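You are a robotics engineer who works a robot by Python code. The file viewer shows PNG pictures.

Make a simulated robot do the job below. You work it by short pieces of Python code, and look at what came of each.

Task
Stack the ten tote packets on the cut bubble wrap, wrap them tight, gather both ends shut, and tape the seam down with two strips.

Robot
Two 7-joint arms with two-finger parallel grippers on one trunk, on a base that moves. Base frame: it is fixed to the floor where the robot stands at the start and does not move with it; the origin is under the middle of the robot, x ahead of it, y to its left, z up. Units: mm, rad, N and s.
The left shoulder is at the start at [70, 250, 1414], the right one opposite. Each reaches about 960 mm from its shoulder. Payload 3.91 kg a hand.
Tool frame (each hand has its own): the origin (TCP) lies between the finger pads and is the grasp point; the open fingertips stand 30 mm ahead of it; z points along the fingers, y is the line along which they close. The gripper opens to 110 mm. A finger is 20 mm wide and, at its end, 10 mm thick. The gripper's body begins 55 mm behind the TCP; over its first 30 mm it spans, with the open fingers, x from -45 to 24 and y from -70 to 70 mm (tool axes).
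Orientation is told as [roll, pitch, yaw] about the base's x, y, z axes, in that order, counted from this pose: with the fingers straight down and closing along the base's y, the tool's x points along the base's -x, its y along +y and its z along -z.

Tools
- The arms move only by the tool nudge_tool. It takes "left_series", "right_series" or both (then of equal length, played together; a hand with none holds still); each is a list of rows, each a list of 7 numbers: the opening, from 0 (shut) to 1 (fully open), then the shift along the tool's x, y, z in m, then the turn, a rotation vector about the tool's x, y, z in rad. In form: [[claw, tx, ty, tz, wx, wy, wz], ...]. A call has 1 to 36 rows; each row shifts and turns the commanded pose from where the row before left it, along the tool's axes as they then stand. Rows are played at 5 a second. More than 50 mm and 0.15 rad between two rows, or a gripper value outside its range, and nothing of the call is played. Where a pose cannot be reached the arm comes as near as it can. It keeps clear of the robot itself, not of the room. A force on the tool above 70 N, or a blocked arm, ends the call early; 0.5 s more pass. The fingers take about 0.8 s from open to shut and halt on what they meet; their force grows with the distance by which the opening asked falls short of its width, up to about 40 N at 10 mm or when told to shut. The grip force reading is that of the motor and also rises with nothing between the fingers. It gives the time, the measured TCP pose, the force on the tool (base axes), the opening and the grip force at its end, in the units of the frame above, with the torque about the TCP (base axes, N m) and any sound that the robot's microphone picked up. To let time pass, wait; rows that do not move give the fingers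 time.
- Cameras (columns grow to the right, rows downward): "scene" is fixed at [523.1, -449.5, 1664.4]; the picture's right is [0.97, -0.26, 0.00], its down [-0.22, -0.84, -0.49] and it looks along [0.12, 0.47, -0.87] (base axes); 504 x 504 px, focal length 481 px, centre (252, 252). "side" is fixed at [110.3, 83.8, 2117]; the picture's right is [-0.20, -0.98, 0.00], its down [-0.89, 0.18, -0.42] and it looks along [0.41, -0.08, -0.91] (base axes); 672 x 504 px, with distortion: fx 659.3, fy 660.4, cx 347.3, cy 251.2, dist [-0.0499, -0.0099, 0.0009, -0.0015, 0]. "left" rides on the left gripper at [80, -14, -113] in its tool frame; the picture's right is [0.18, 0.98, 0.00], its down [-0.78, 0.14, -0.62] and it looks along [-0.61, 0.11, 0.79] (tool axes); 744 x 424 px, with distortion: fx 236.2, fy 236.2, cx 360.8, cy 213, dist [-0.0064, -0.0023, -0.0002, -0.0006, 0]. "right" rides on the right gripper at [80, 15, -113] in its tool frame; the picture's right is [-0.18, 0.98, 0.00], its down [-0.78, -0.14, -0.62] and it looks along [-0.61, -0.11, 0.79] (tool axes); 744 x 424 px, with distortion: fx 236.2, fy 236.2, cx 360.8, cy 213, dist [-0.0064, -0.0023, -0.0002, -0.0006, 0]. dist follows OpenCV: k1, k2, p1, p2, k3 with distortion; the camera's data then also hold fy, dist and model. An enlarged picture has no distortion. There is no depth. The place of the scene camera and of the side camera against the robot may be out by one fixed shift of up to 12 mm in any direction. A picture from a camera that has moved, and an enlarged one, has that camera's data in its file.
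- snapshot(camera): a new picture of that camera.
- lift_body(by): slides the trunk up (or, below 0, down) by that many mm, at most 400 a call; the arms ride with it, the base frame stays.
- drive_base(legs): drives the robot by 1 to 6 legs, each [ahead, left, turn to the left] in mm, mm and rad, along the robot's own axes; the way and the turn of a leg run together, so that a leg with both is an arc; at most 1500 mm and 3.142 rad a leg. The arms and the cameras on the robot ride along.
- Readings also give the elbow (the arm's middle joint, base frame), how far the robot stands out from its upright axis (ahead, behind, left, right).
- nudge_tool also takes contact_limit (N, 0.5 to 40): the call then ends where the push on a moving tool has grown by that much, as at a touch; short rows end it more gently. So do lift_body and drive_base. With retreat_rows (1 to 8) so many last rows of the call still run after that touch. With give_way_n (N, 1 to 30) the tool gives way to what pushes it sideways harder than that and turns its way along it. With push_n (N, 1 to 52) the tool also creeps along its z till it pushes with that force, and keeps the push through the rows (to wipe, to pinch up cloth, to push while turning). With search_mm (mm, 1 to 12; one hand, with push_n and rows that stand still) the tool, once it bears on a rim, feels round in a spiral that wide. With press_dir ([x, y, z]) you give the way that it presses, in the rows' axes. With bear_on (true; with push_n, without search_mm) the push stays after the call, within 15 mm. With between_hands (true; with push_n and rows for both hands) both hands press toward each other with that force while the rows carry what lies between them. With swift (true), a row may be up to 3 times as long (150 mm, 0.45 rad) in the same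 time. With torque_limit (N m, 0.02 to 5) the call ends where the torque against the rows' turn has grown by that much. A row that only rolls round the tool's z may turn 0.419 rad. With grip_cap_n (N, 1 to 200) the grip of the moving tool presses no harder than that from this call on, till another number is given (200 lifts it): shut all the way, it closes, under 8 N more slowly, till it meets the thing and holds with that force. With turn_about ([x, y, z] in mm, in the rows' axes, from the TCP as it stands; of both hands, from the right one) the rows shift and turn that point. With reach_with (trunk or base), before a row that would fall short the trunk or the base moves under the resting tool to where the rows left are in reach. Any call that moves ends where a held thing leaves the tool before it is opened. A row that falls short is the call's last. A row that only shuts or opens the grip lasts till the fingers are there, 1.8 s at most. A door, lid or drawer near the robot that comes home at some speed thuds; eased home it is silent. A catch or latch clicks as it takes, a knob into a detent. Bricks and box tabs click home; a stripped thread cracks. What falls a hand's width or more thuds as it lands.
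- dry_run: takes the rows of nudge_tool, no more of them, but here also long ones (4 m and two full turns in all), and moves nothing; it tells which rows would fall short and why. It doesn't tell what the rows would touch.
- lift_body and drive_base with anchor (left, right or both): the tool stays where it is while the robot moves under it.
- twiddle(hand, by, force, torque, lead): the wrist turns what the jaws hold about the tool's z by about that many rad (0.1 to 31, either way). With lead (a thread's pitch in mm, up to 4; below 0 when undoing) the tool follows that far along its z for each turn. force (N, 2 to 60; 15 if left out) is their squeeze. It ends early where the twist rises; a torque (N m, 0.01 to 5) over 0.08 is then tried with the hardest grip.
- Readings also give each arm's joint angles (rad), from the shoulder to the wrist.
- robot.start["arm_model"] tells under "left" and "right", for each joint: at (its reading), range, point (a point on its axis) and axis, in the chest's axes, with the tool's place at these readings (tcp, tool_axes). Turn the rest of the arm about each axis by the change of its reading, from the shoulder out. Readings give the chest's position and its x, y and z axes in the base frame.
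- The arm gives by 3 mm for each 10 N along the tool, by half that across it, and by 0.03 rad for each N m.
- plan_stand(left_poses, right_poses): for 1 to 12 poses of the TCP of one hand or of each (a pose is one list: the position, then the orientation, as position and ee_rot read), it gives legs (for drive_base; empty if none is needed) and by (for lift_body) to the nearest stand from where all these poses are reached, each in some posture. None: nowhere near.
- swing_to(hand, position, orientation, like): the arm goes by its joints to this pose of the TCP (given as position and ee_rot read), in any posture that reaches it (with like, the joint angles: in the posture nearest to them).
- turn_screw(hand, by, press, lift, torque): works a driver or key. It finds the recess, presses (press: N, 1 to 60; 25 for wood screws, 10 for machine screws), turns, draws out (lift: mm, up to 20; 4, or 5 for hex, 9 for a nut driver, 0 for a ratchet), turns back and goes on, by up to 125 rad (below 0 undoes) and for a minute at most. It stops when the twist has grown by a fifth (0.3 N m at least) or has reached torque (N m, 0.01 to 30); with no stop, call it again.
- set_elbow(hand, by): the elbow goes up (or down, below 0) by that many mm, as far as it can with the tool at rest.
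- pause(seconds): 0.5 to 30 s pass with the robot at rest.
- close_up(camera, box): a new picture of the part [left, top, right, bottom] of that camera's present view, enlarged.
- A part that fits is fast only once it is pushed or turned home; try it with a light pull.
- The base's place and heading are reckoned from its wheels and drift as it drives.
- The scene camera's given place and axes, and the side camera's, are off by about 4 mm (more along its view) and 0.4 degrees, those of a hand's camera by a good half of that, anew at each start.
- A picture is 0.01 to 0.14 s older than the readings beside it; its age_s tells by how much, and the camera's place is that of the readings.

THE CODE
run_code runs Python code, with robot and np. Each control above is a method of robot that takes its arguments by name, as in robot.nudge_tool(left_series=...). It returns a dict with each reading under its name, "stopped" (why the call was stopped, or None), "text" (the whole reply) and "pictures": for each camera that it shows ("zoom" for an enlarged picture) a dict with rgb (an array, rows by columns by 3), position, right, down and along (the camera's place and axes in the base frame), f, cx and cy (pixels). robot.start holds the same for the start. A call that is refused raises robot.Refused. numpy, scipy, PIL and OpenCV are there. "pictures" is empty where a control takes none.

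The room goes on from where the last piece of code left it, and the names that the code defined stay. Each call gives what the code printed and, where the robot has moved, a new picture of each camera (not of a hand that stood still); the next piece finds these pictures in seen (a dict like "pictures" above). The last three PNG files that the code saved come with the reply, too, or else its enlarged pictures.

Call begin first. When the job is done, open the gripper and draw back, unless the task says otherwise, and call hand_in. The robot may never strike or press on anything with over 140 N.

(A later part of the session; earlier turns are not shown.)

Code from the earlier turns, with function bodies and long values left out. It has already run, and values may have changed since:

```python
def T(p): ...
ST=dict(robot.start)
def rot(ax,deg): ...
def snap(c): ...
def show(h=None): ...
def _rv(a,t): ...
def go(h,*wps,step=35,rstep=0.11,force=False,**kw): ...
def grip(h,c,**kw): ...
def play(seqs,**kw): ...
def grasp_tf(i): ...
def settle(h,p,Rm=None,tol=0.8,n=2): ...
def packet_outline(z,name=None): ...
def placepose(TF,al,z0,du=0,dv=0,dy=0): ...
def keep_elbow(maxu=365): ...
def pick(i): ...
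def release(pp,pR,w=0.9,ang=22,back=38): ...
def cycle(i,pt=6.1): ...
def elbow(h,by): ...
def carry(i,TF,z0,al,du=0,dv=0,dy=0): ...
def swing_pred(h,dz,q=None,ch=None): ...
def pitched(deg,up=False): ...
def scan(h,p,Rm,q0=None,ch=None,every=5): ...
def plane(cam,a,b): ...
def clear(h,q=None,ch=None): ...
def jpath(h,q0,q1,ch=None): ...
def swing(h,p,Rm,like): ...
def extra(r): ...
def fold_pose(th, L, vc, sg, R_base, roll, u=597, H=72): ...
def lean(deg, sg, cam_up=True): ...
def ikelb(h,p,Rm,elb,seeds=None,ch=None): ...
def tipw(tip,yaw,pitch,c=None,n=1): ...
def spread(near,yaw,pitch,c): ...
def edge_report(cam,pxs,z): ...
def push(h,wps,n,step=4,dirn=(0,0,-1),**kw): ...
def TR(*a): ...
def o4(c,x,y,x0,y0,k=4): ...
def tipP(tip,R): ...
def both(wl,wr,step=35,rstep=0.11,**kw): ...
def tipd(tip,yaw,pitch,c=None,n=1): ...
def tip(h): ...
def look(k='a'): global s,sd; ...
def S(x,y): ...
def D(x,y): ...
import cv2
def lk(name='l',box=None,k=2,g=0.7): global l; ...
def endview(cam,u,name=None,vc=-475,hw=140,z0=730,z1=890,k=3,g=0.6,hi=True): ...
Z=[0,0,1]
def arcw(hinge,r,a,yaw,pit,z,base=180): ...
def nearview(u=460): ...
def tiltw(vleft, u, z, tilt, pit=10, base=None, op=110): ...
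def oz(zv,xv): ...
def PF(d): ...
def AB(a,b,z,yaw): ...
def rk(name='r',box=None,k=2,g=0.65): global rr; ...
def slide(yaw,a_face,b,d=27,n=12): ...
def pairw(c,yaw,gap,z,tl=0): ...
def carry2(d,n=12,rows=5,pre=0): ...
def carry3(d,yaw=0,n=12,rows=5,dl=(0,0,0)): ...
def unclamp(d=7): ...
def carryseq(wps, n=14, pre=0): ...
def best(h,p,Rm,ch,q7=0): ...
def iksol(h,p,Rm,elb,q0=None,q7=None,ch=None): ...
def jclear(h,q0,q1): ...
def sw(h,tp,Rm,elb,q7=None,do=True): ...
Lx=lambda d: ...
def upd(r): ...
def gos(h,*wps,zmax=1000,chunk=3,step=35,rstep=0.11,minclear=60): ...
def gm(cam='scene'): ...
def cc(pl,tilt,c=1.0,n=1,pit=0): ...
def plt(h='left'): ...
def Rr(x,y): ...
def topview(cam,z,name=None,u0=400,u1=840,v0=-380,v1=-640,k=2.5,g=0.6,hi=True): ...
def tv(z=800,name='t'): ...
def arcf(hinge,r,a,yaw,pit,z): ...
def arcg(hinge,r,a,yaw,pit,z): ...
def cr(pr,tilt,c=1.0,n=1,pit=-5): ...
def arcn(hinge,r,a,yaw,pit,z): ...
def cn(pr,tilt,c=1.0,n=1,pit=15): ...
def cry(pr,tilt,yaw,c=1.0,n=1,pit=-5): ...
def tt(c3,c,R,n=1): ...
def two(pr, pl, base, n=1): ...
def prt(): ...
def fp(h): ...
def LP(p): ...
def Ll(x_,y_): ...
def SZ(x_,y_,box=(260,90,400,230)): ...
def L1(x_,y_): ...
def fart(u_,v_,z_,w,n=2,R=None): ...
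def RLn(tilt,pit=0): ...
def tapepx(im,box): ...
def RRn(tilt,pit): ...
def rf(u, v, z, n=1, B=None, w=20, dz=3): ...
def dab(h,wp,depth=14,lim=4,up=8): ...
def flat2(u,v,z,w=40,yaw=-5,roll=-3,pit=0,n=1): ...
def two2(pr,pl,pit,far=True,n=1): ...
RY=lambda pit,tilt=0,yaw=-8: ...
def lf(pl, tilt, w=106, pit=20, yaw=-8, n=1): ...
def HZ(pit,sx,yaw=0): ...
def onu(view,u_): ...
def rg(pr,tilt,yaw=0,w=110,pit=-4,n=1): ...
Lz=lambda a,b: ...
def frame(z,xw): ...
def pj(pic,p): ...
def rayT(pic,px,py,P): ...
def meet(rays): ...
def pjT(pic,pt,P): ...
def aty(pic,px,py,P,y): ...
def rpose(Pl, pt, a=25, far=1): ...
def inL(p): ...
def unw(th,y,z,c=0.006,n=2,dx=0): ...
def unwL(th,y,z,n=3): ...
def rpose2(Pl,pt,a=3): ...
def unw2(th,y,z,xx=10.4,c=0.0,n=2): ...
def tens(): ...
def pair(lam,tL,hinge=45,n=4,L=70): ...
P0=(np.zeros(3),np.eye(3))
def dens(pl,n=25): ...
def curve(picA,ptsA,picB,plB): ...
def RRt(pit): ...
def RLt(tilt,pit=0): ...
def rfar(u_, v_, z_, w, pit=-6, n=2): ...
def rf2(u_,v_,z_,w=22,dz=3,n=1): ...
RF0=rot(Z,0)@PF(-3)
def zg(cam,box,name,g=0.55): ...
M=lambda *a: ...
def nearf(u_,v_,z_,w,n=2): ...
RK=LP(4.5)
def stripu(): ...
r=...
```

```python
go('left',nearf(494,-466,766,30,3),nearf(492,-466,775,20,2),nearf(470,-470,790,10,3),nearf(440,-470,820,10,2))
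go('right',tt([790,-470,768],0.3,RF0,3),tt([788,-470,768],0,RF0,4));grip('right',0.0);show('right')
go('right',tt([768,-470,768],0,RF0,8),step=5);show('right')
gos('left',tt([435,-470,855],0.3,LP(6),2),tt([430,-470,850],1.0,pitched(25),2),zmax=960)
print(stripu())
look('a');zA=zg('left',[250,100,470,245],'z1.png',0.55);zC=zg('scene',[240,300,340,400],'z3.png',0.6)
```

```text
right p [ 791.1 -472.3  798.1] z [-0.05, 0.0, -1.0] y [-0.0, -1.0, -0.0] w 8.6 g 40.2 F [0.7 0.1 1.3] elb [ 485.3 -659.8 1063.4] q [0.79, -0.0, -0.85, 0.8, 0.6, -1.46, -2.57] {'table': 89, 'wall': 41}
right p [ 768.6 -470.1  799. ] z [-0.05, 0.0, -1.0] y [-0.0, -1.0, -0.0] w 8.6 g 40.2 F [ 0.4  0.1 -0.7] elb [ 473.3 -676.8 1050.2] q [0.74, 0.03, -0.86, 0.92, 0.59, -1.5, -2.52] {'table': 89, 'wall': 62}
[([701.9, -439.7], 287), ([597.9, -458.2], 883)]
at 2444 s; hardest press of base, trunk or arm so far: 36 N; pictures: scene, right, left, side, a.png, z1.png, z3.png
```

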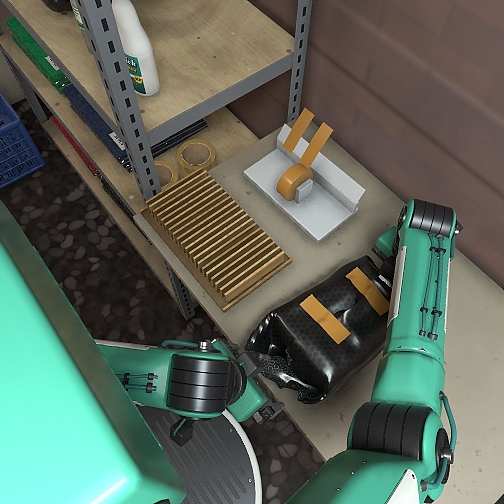

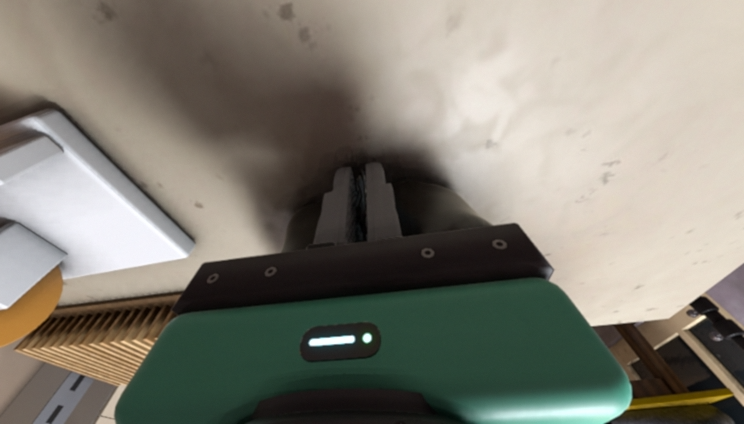

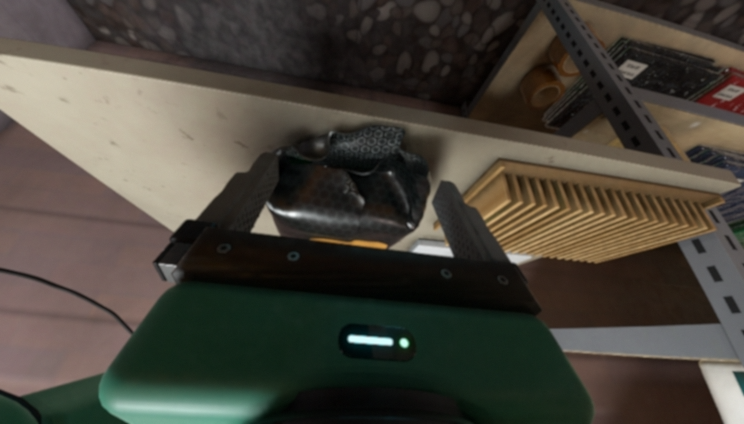

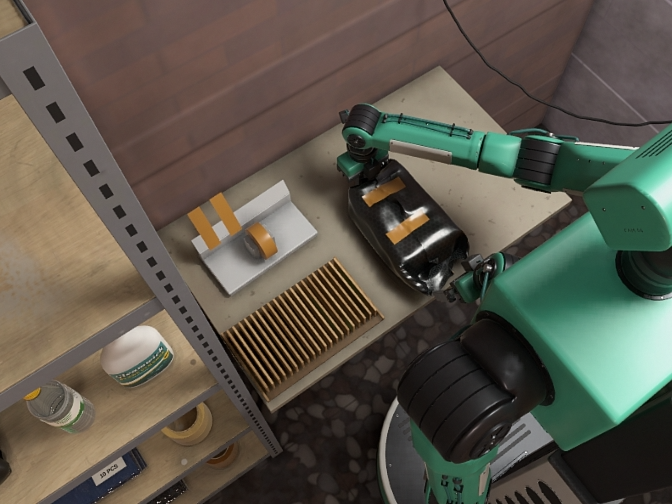

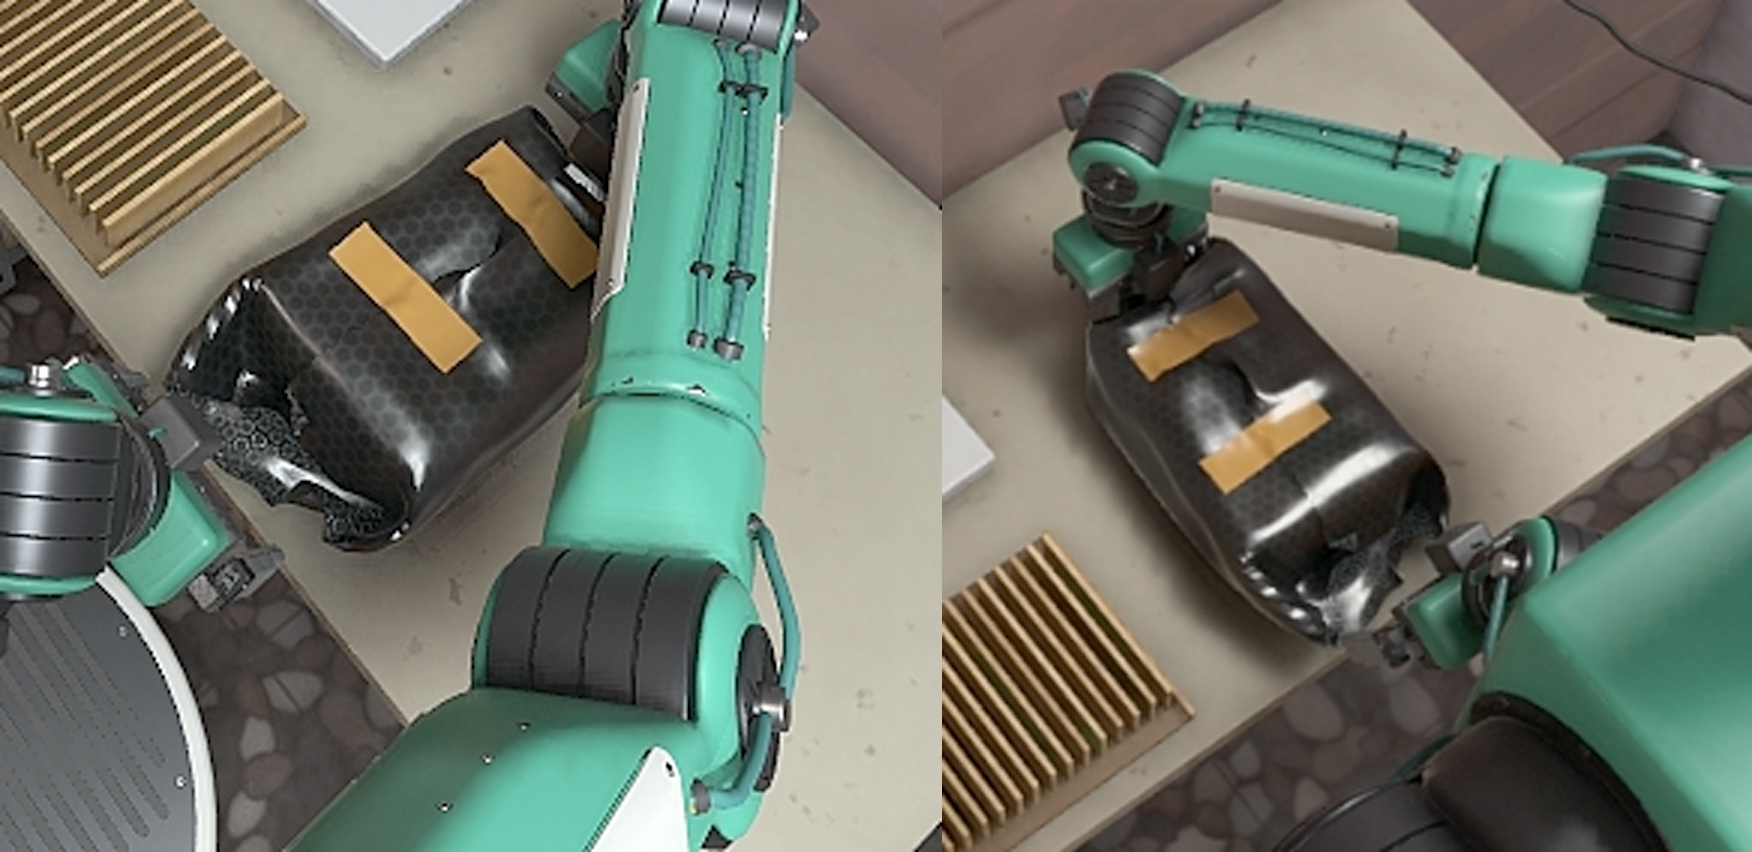

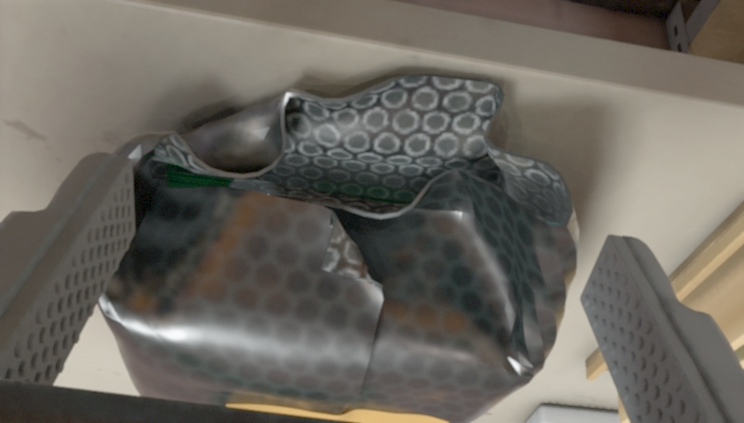

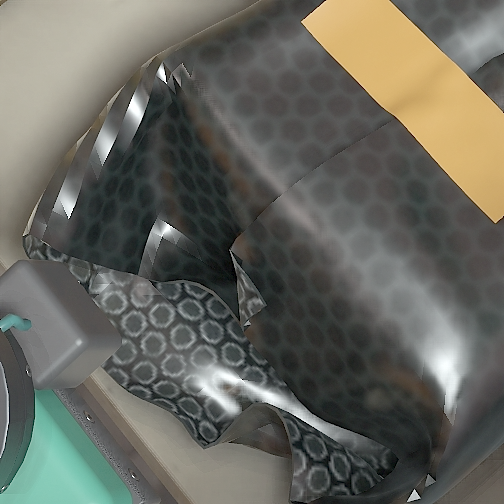

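```python
gos('left',lf([470,-380,870],20,110,15,0,2),lf([482,-374,820],28,110,15,-5,2),zmax=960,step=25)
r=go('left',lf([484,-374,772],28,110,15,-8,3),step=10,contact_limit=4);print(r['stopped'])
go('left',lf([488,-410,772],28,110,13,-10,3),lf([496,-440,771],26,110,11,-10,3),lf([502,-455,770],22,110,9,-10,3),step=12)
print(fp('left'));show('left');show('right')
look('a');zg('left',[200,70,520,250],'z1.png',0.55)
```

```text
None
(array([ 483.2, -555.4,  808.6]), array([ 500.7, -454.6,  767.6]))
left p [ 489.1 -493.4  815.6] z [0.09, -0.39, -0.92] y [0.16, 0.91, -0.37] w 110.2 g 0.0 F [-1.8  1.6  0.9] elb [ 183.1 -188.5  934.5] q [-0.07, -0.0, -0.68, 1.83, 0.2, -1.45, 0.55] {'table': 80}
right p [ 768.5 -469.8  799.1] z [-0.05, 0.0, -1.0] y [-0.0, -1.0, -0.0] w 8.6 g 40.3 F [ 0.1  0.5 -0.3] elb [ 472.  -675.4 1052.4] q [0.74, 0.03, -0.86, 0.92, 0.59, -1.5, -2.52] {'table': 89, 'wall': 62}
at 2451 s; hardest press of base, trunk or arm so far: 36 N; pictures: scene, left, side, a.png, z1.png
```

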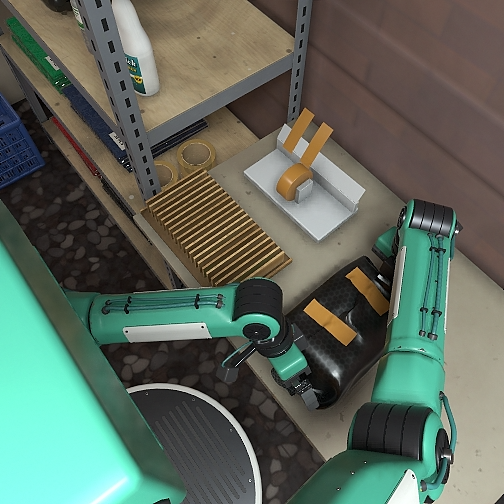

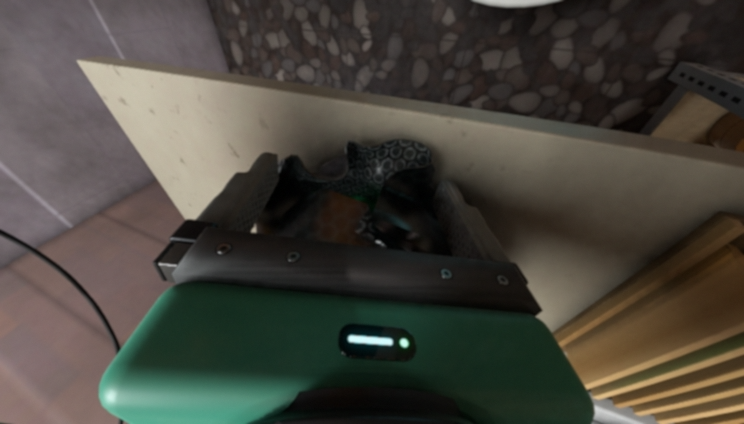

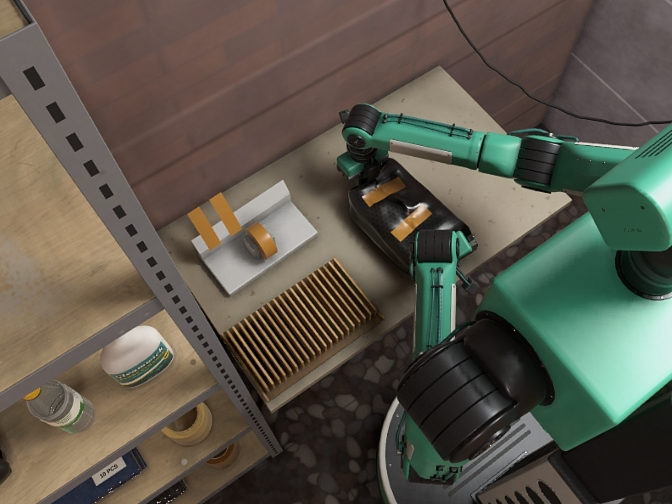

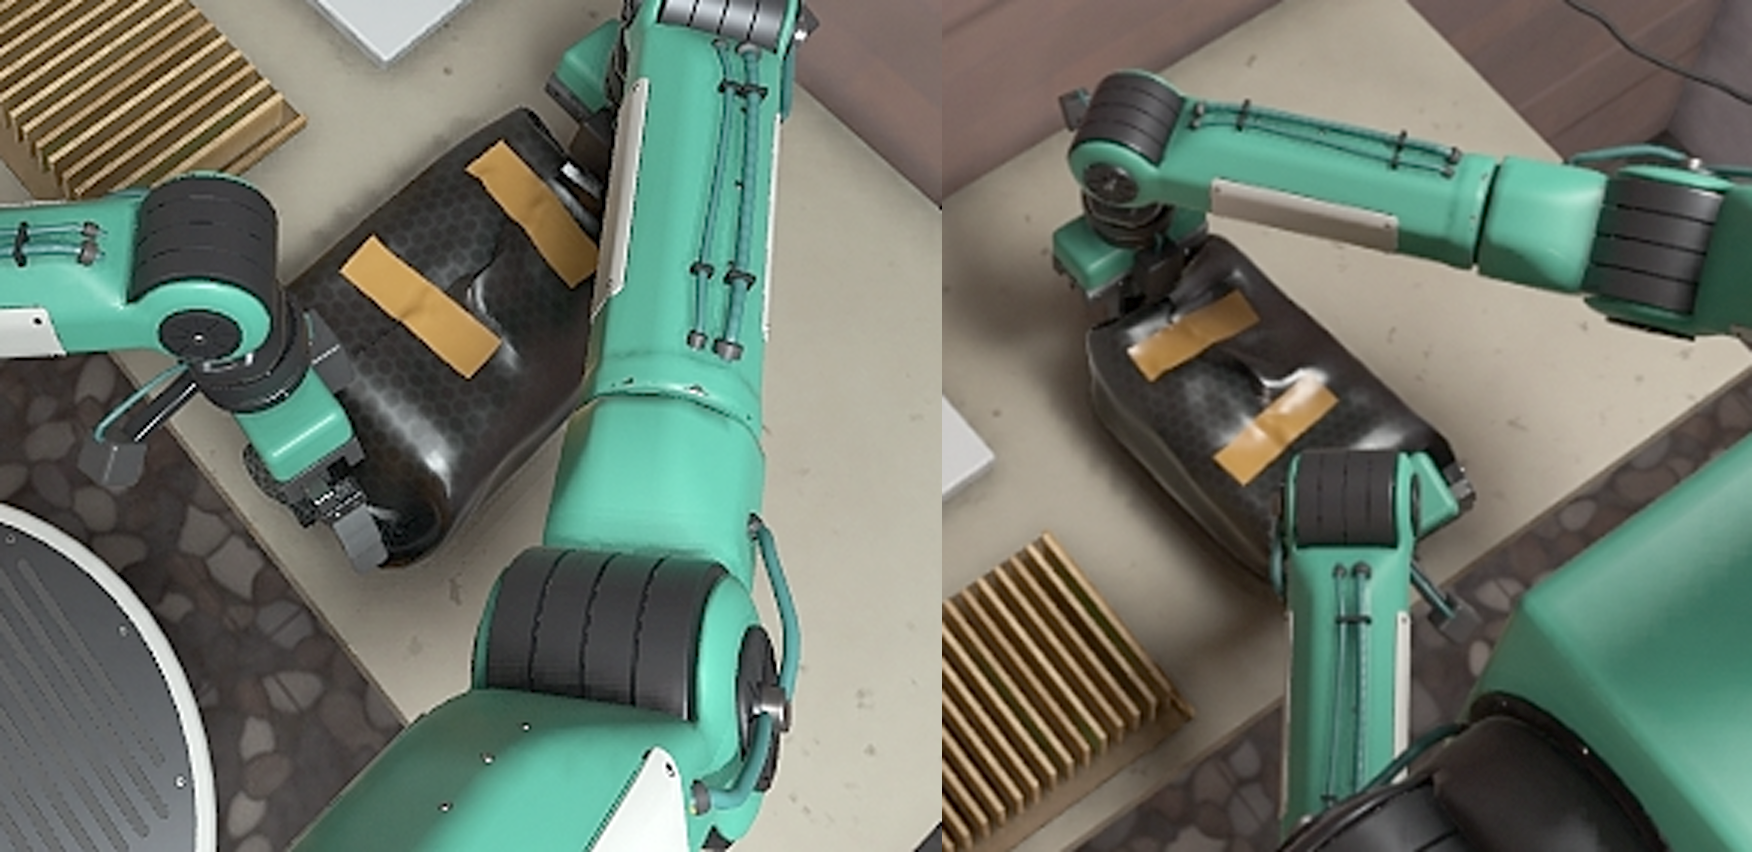

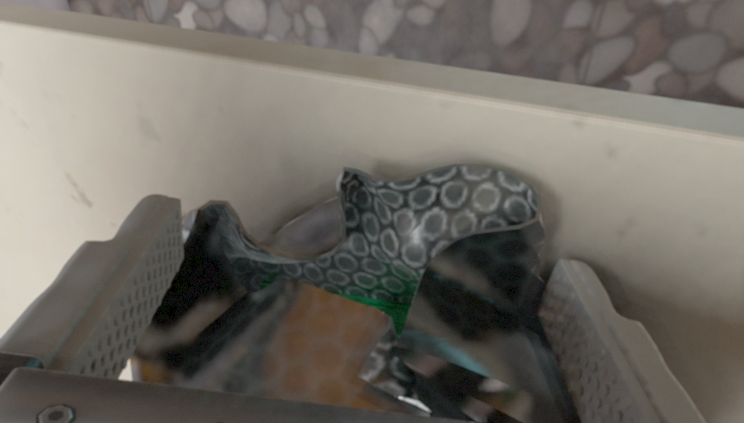

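```python
go('left',lf([494,-458,770],24,110,10,-10,2),lf([492,-474,770],22,110,10,-10,3),step=8)
print(fp('left'),stripu());show('left')
look('a');zg('left',[200,70,520,250],'z1.png',0.55)
```

```text
(array([ 472.2, -575.1,  809.5]), array([ 489.8, -474.2,  768.8])) [([696.6, -445.2], 271), ([596.3, -480.8], 848)]
left p [ 477.7 -513.   816.6] z [0.11, -0.39, -0.92] y [0.16, 0.92, -0.37] w 110.2 g 0.1 F [-0.7 -0.4  0.1] elb [ 177.7 -201.1  936.3] q [-0.09, -0.03, -0.72, 1.82, 0.15, -1.43, 0.57] {'table': 81}
at 2452 s; hardest press of base, trunk or arm so far: 36 N; pictures: scene, left, side, a.png, z1.png
```

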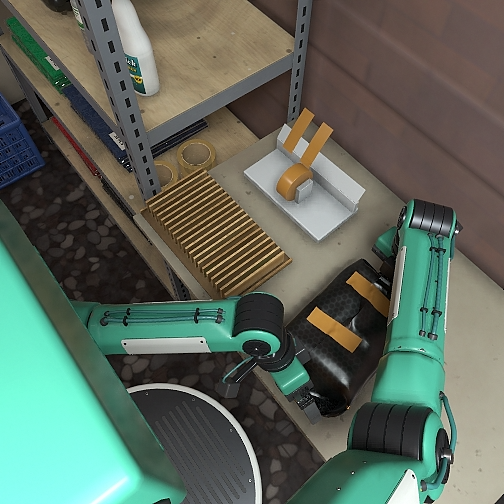

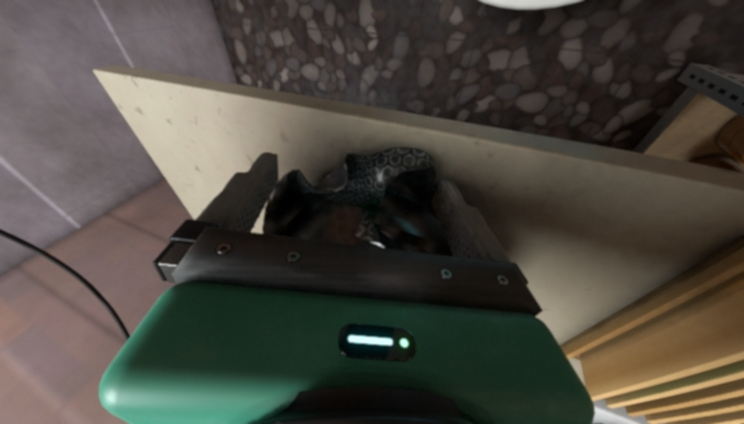

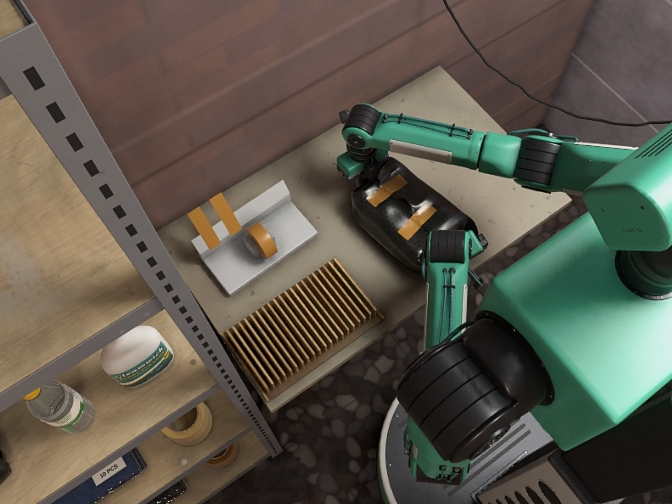

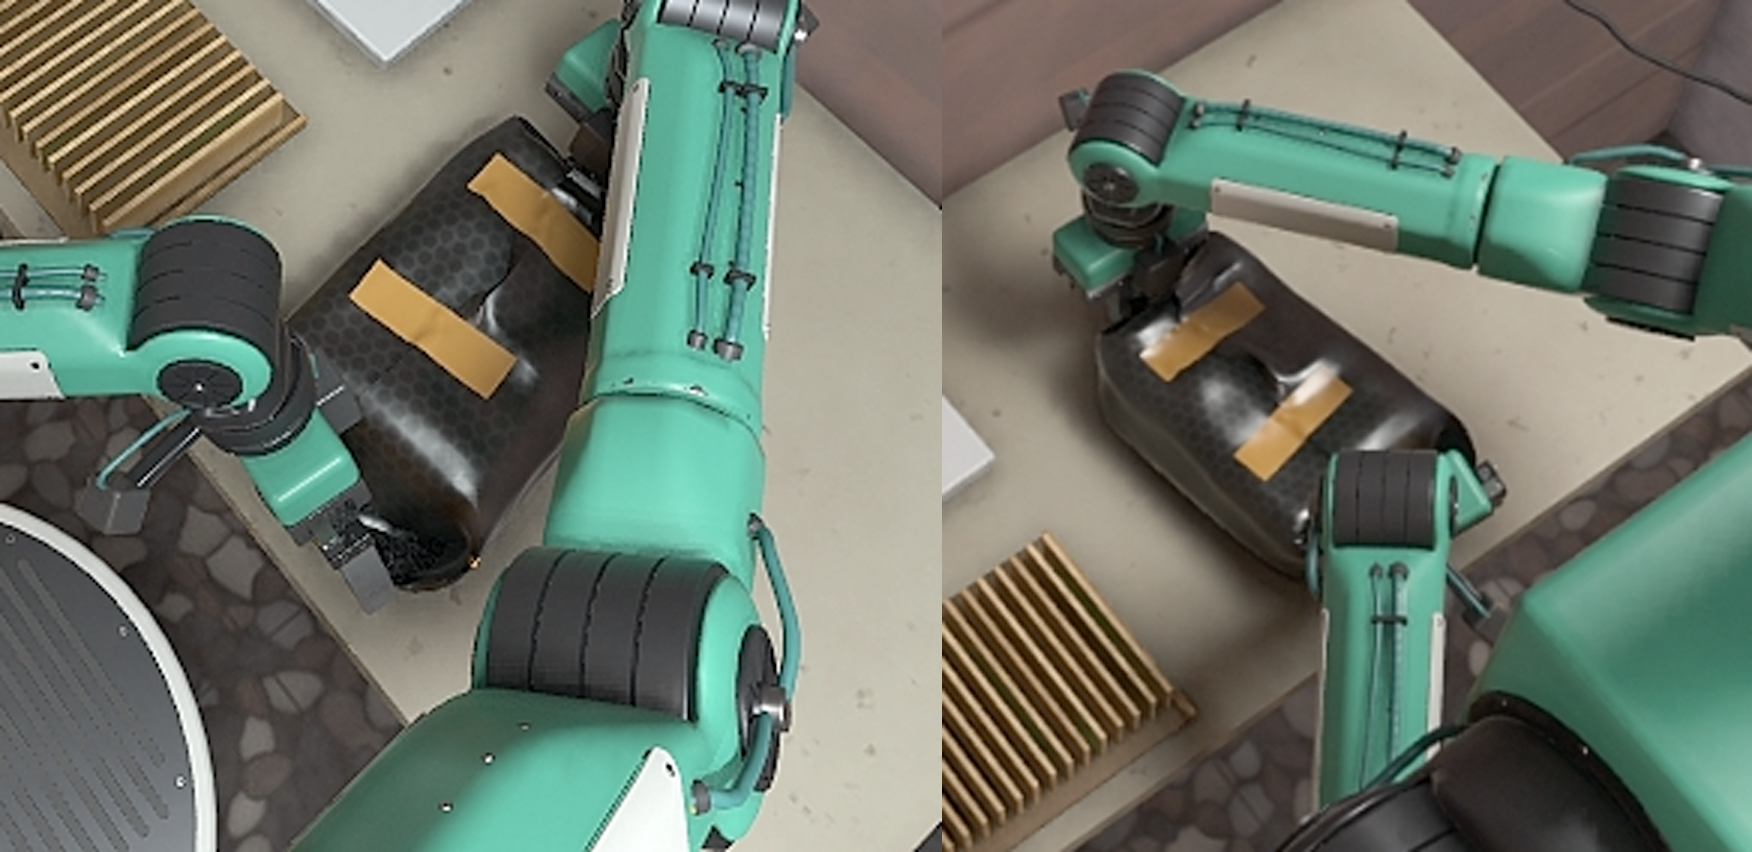

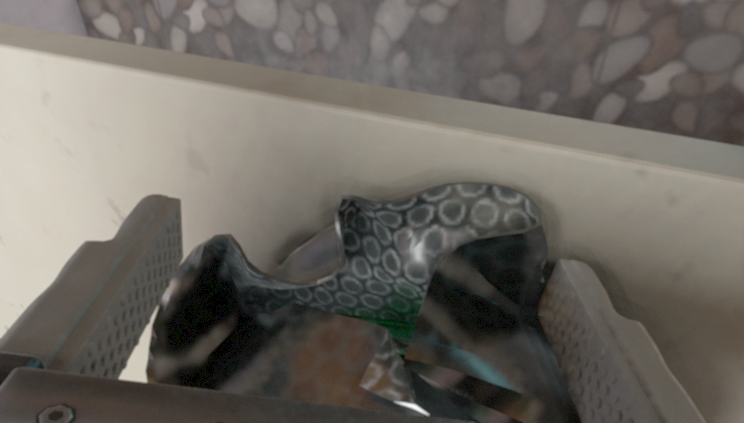

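```python
go('left',lf([492,-474,768],0,110,10,-10,4),step=12)
go('left',lf([492,-474,768],0,110,8,3,4),step=12)
print(fp('left'),stripu());show('left')
look('a');zg('left',[200,70,520,250],'z1.png',0.55);tv(835)
```

```text
(array([ 496.8, -583.6,  767.7]), array([ 491.3, -473.5,  767.7])) [([696.7, -446.0], 272), ([596.5, -481.5], 839)]
left p [ 489.8 -528.7  797.4] z [0.14, 0.01, -0.99] y [-0.05, 1.0, 0.0] w 110.2 g 0.0 F [-1.   0.5  0.3] elb [ 218.5 -253.5  943.5] q [0.03, -0.15, -0.85, 1.61, -0.19, -1.66, 0.89] {'table': 86}
at 2454 s; hardest press of base, trunk or arm so far: 36 N; pictures: scene, left, side, a.png, z1.png, t.png
```

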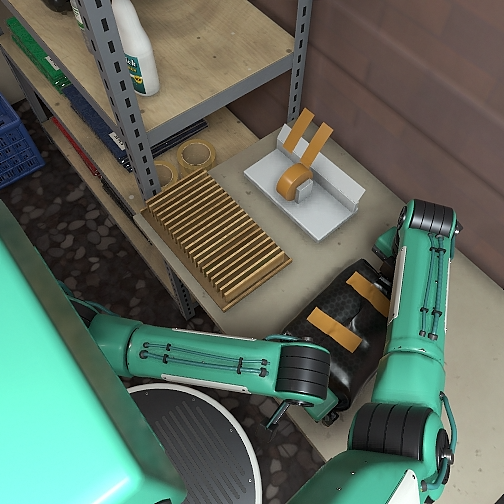

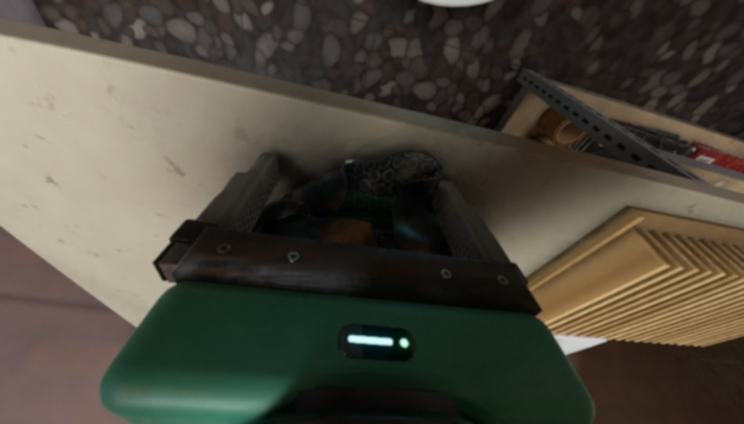

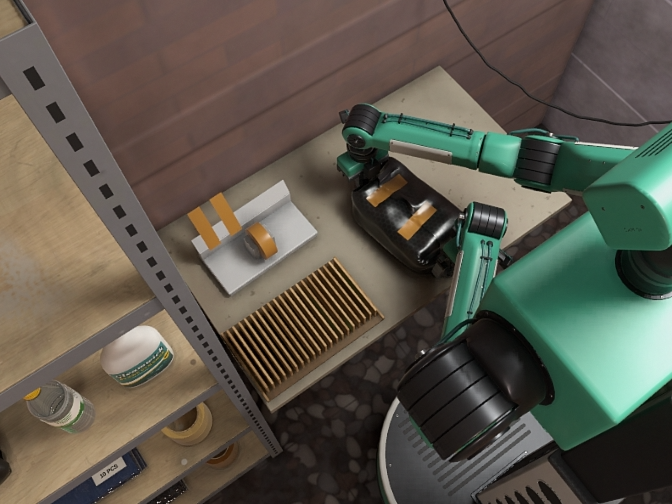

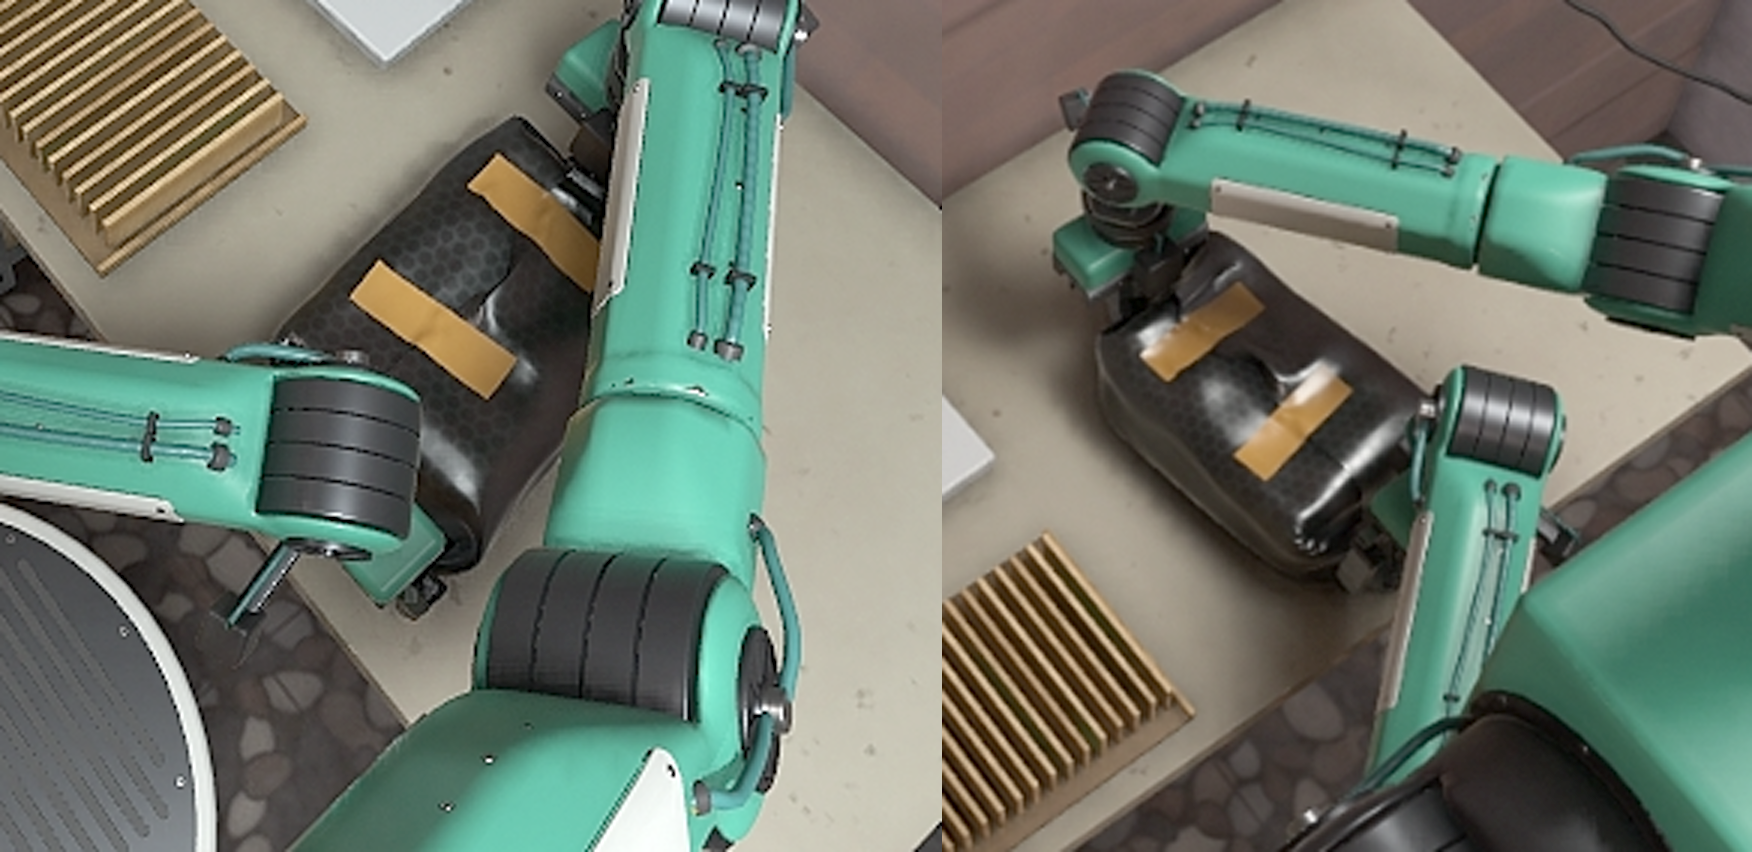

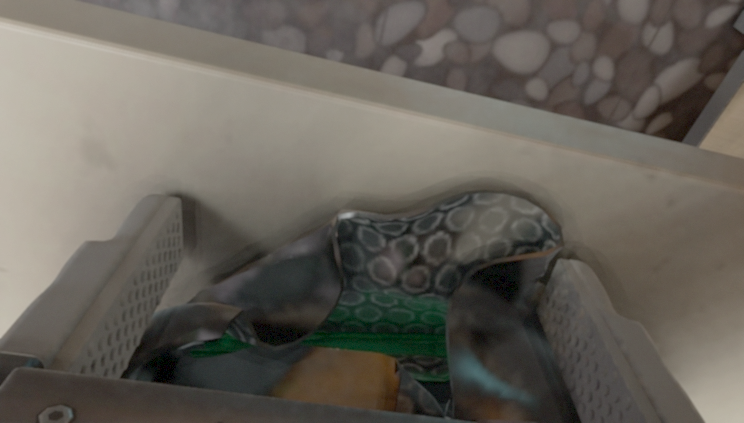

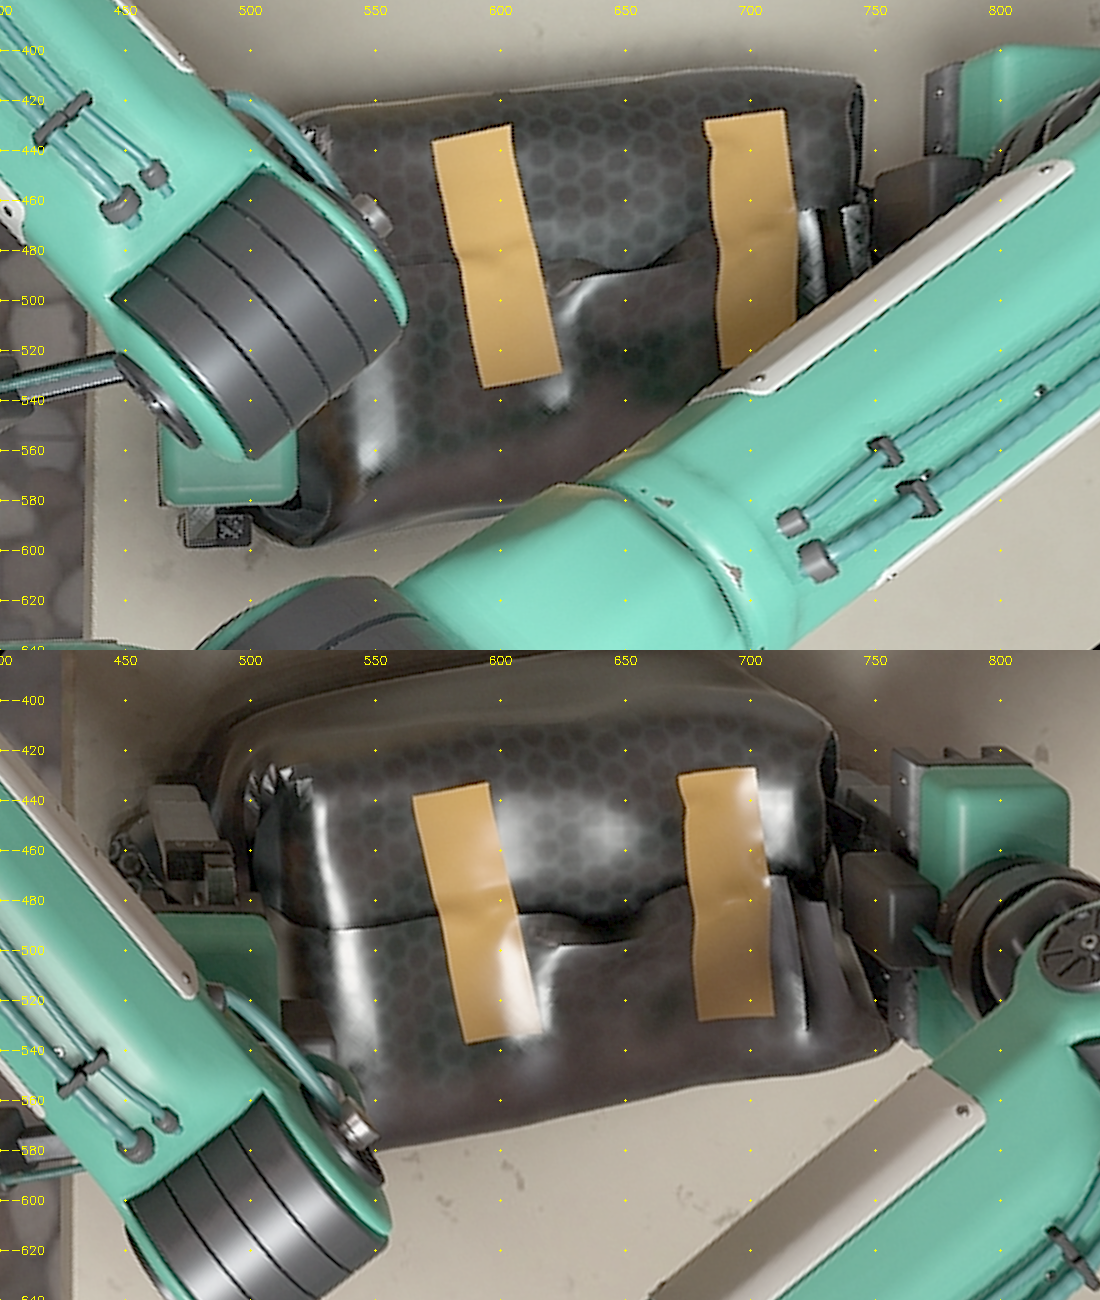

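```python
R87=rot(Z,7)@pitched(5)
go('left',two2([503,-560,768],[494,-476,768],7,False,3),two2([507,-538,768],[500,-484,768],6,False,3),two2([509,-524,768],[505,-496,768],5,False,3),step=10)
zg('left',[240,70,520,250],'z2.png',0.55)
go('left',tt([509,-510,768],0,R87,4),step=10)
grip('left',0.0);upd(robot.pause(seconds=1));show('left');show('right');print(stripu())
look('a');zg('left',[220,70,520,250],'z1.png',0.55)
```

```text
left p [ 505.4 -508.9  798.3] z [0.09, 0.01, -1.0] y [-0.13, 0.99, -0.0] w 9.1 g 40.2 F [-1.4 -0.4  4.6] elb [ 223.2 -253.7  944.2] q [0.04, -0.15, -0.78, 1.62, -0.16, -1.69, 0.89] {'table': 88}
right p [ 768.6 -470.1  799.1] z [-0.05, 0.0, -1.0] y [-0.0, -1.0, -0.0] w 8.6 g 40.3 F [ 0.4  0.9 -0.3] elb [ 472.  -675.4 1052.4] q [0.74, 0.03, -0.86, 0.92, 0.59, -1.5, -2.52] {'table': 88, 'wall': 61}
[([695.9, -449.5], 228), ([601.4, -491.8], 568)]
at 2459 s; hardest press of base, trunk or arm so far: 36 N; pictures: scene, left, side, z2.png, a.png, z1.png
```

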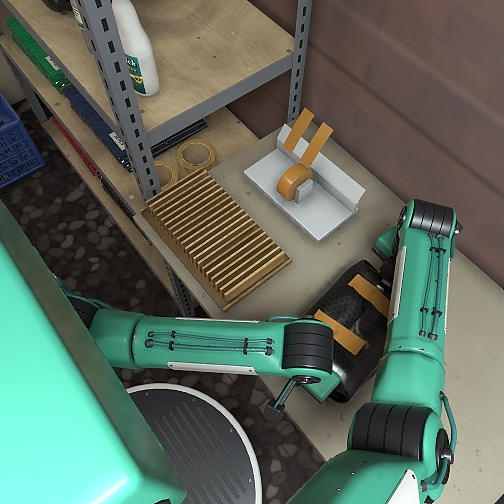

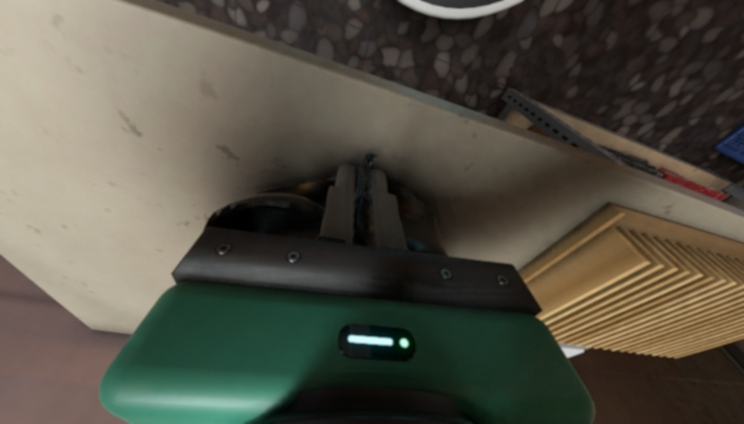

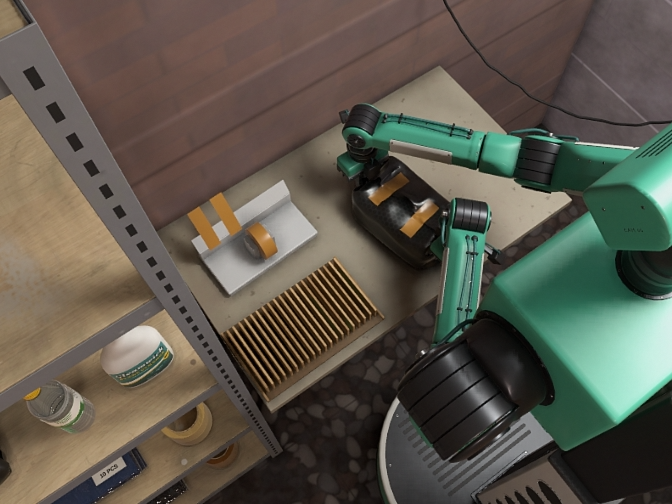

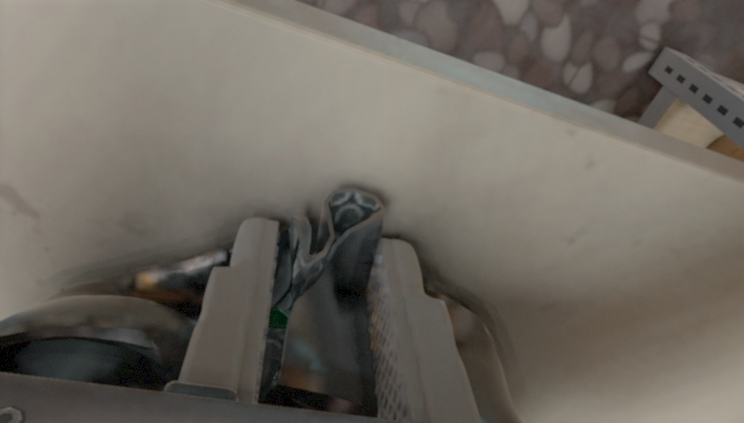

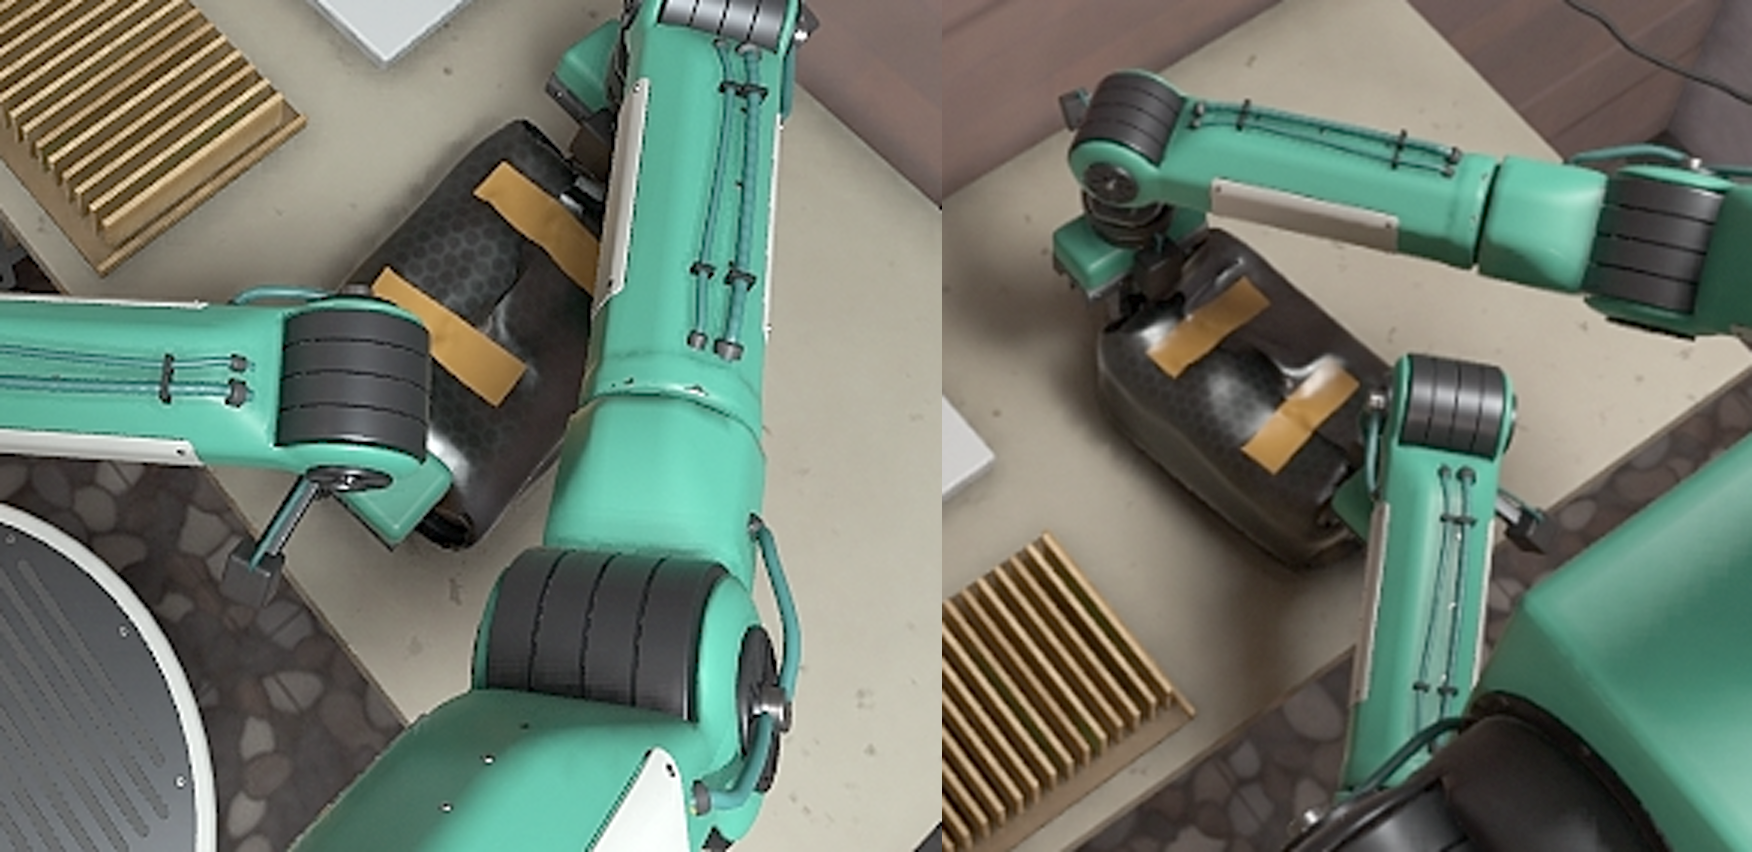

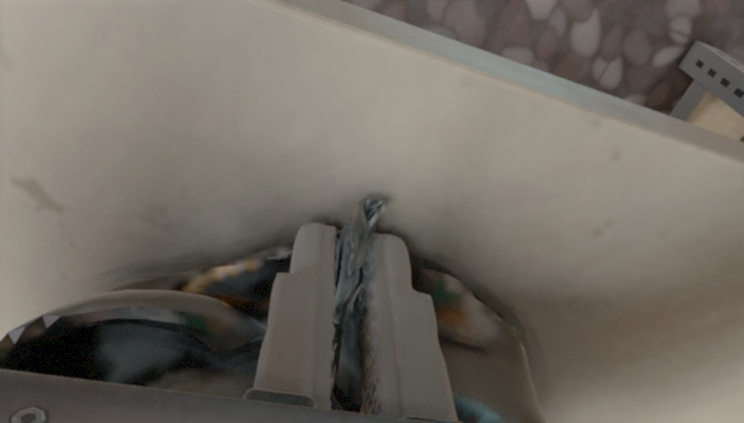

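```python
r=go('left',tt([519,-509,769.5],0,R87,2),step=3,contact_limit=4);print(tip('left'),np.round(T(ST['left_force']),1),np.round(T(ST['right_force']),1))
go('right',tt([769,-470,768],0.16,RF0,3),tt([780,-470,768],0.3,RF0,3),tt([793,-470,772],0.5,RF0,3),step=15)
gos('right',tt([793,-470,870],0.5,RF0,3),tt([770,-600,920],0.3,RF0,3),zmax=1030)
look('a');tv(838);print(stripu());zg('right',[150,100,450,260],'z1.png',0.55)
```

```text
MSG ["stopped in row 4 (left hand): the force on the tool changed by as much as was asked; the commanded pose now lies on the row's line, as far along as the tool got"]
[ 514.3 -509.2  770.5] [-3.1 -0.7  1.9] [ 1.7 -0.8 -0.1]
[([703.0, -483.9], 768), ([607.0, -506.7], 559)]
at 2468 s; hardest press of base, trunk or arm so far: 36 N; pictures: scene, right, left, side, a.png, t.png, z1.png
```

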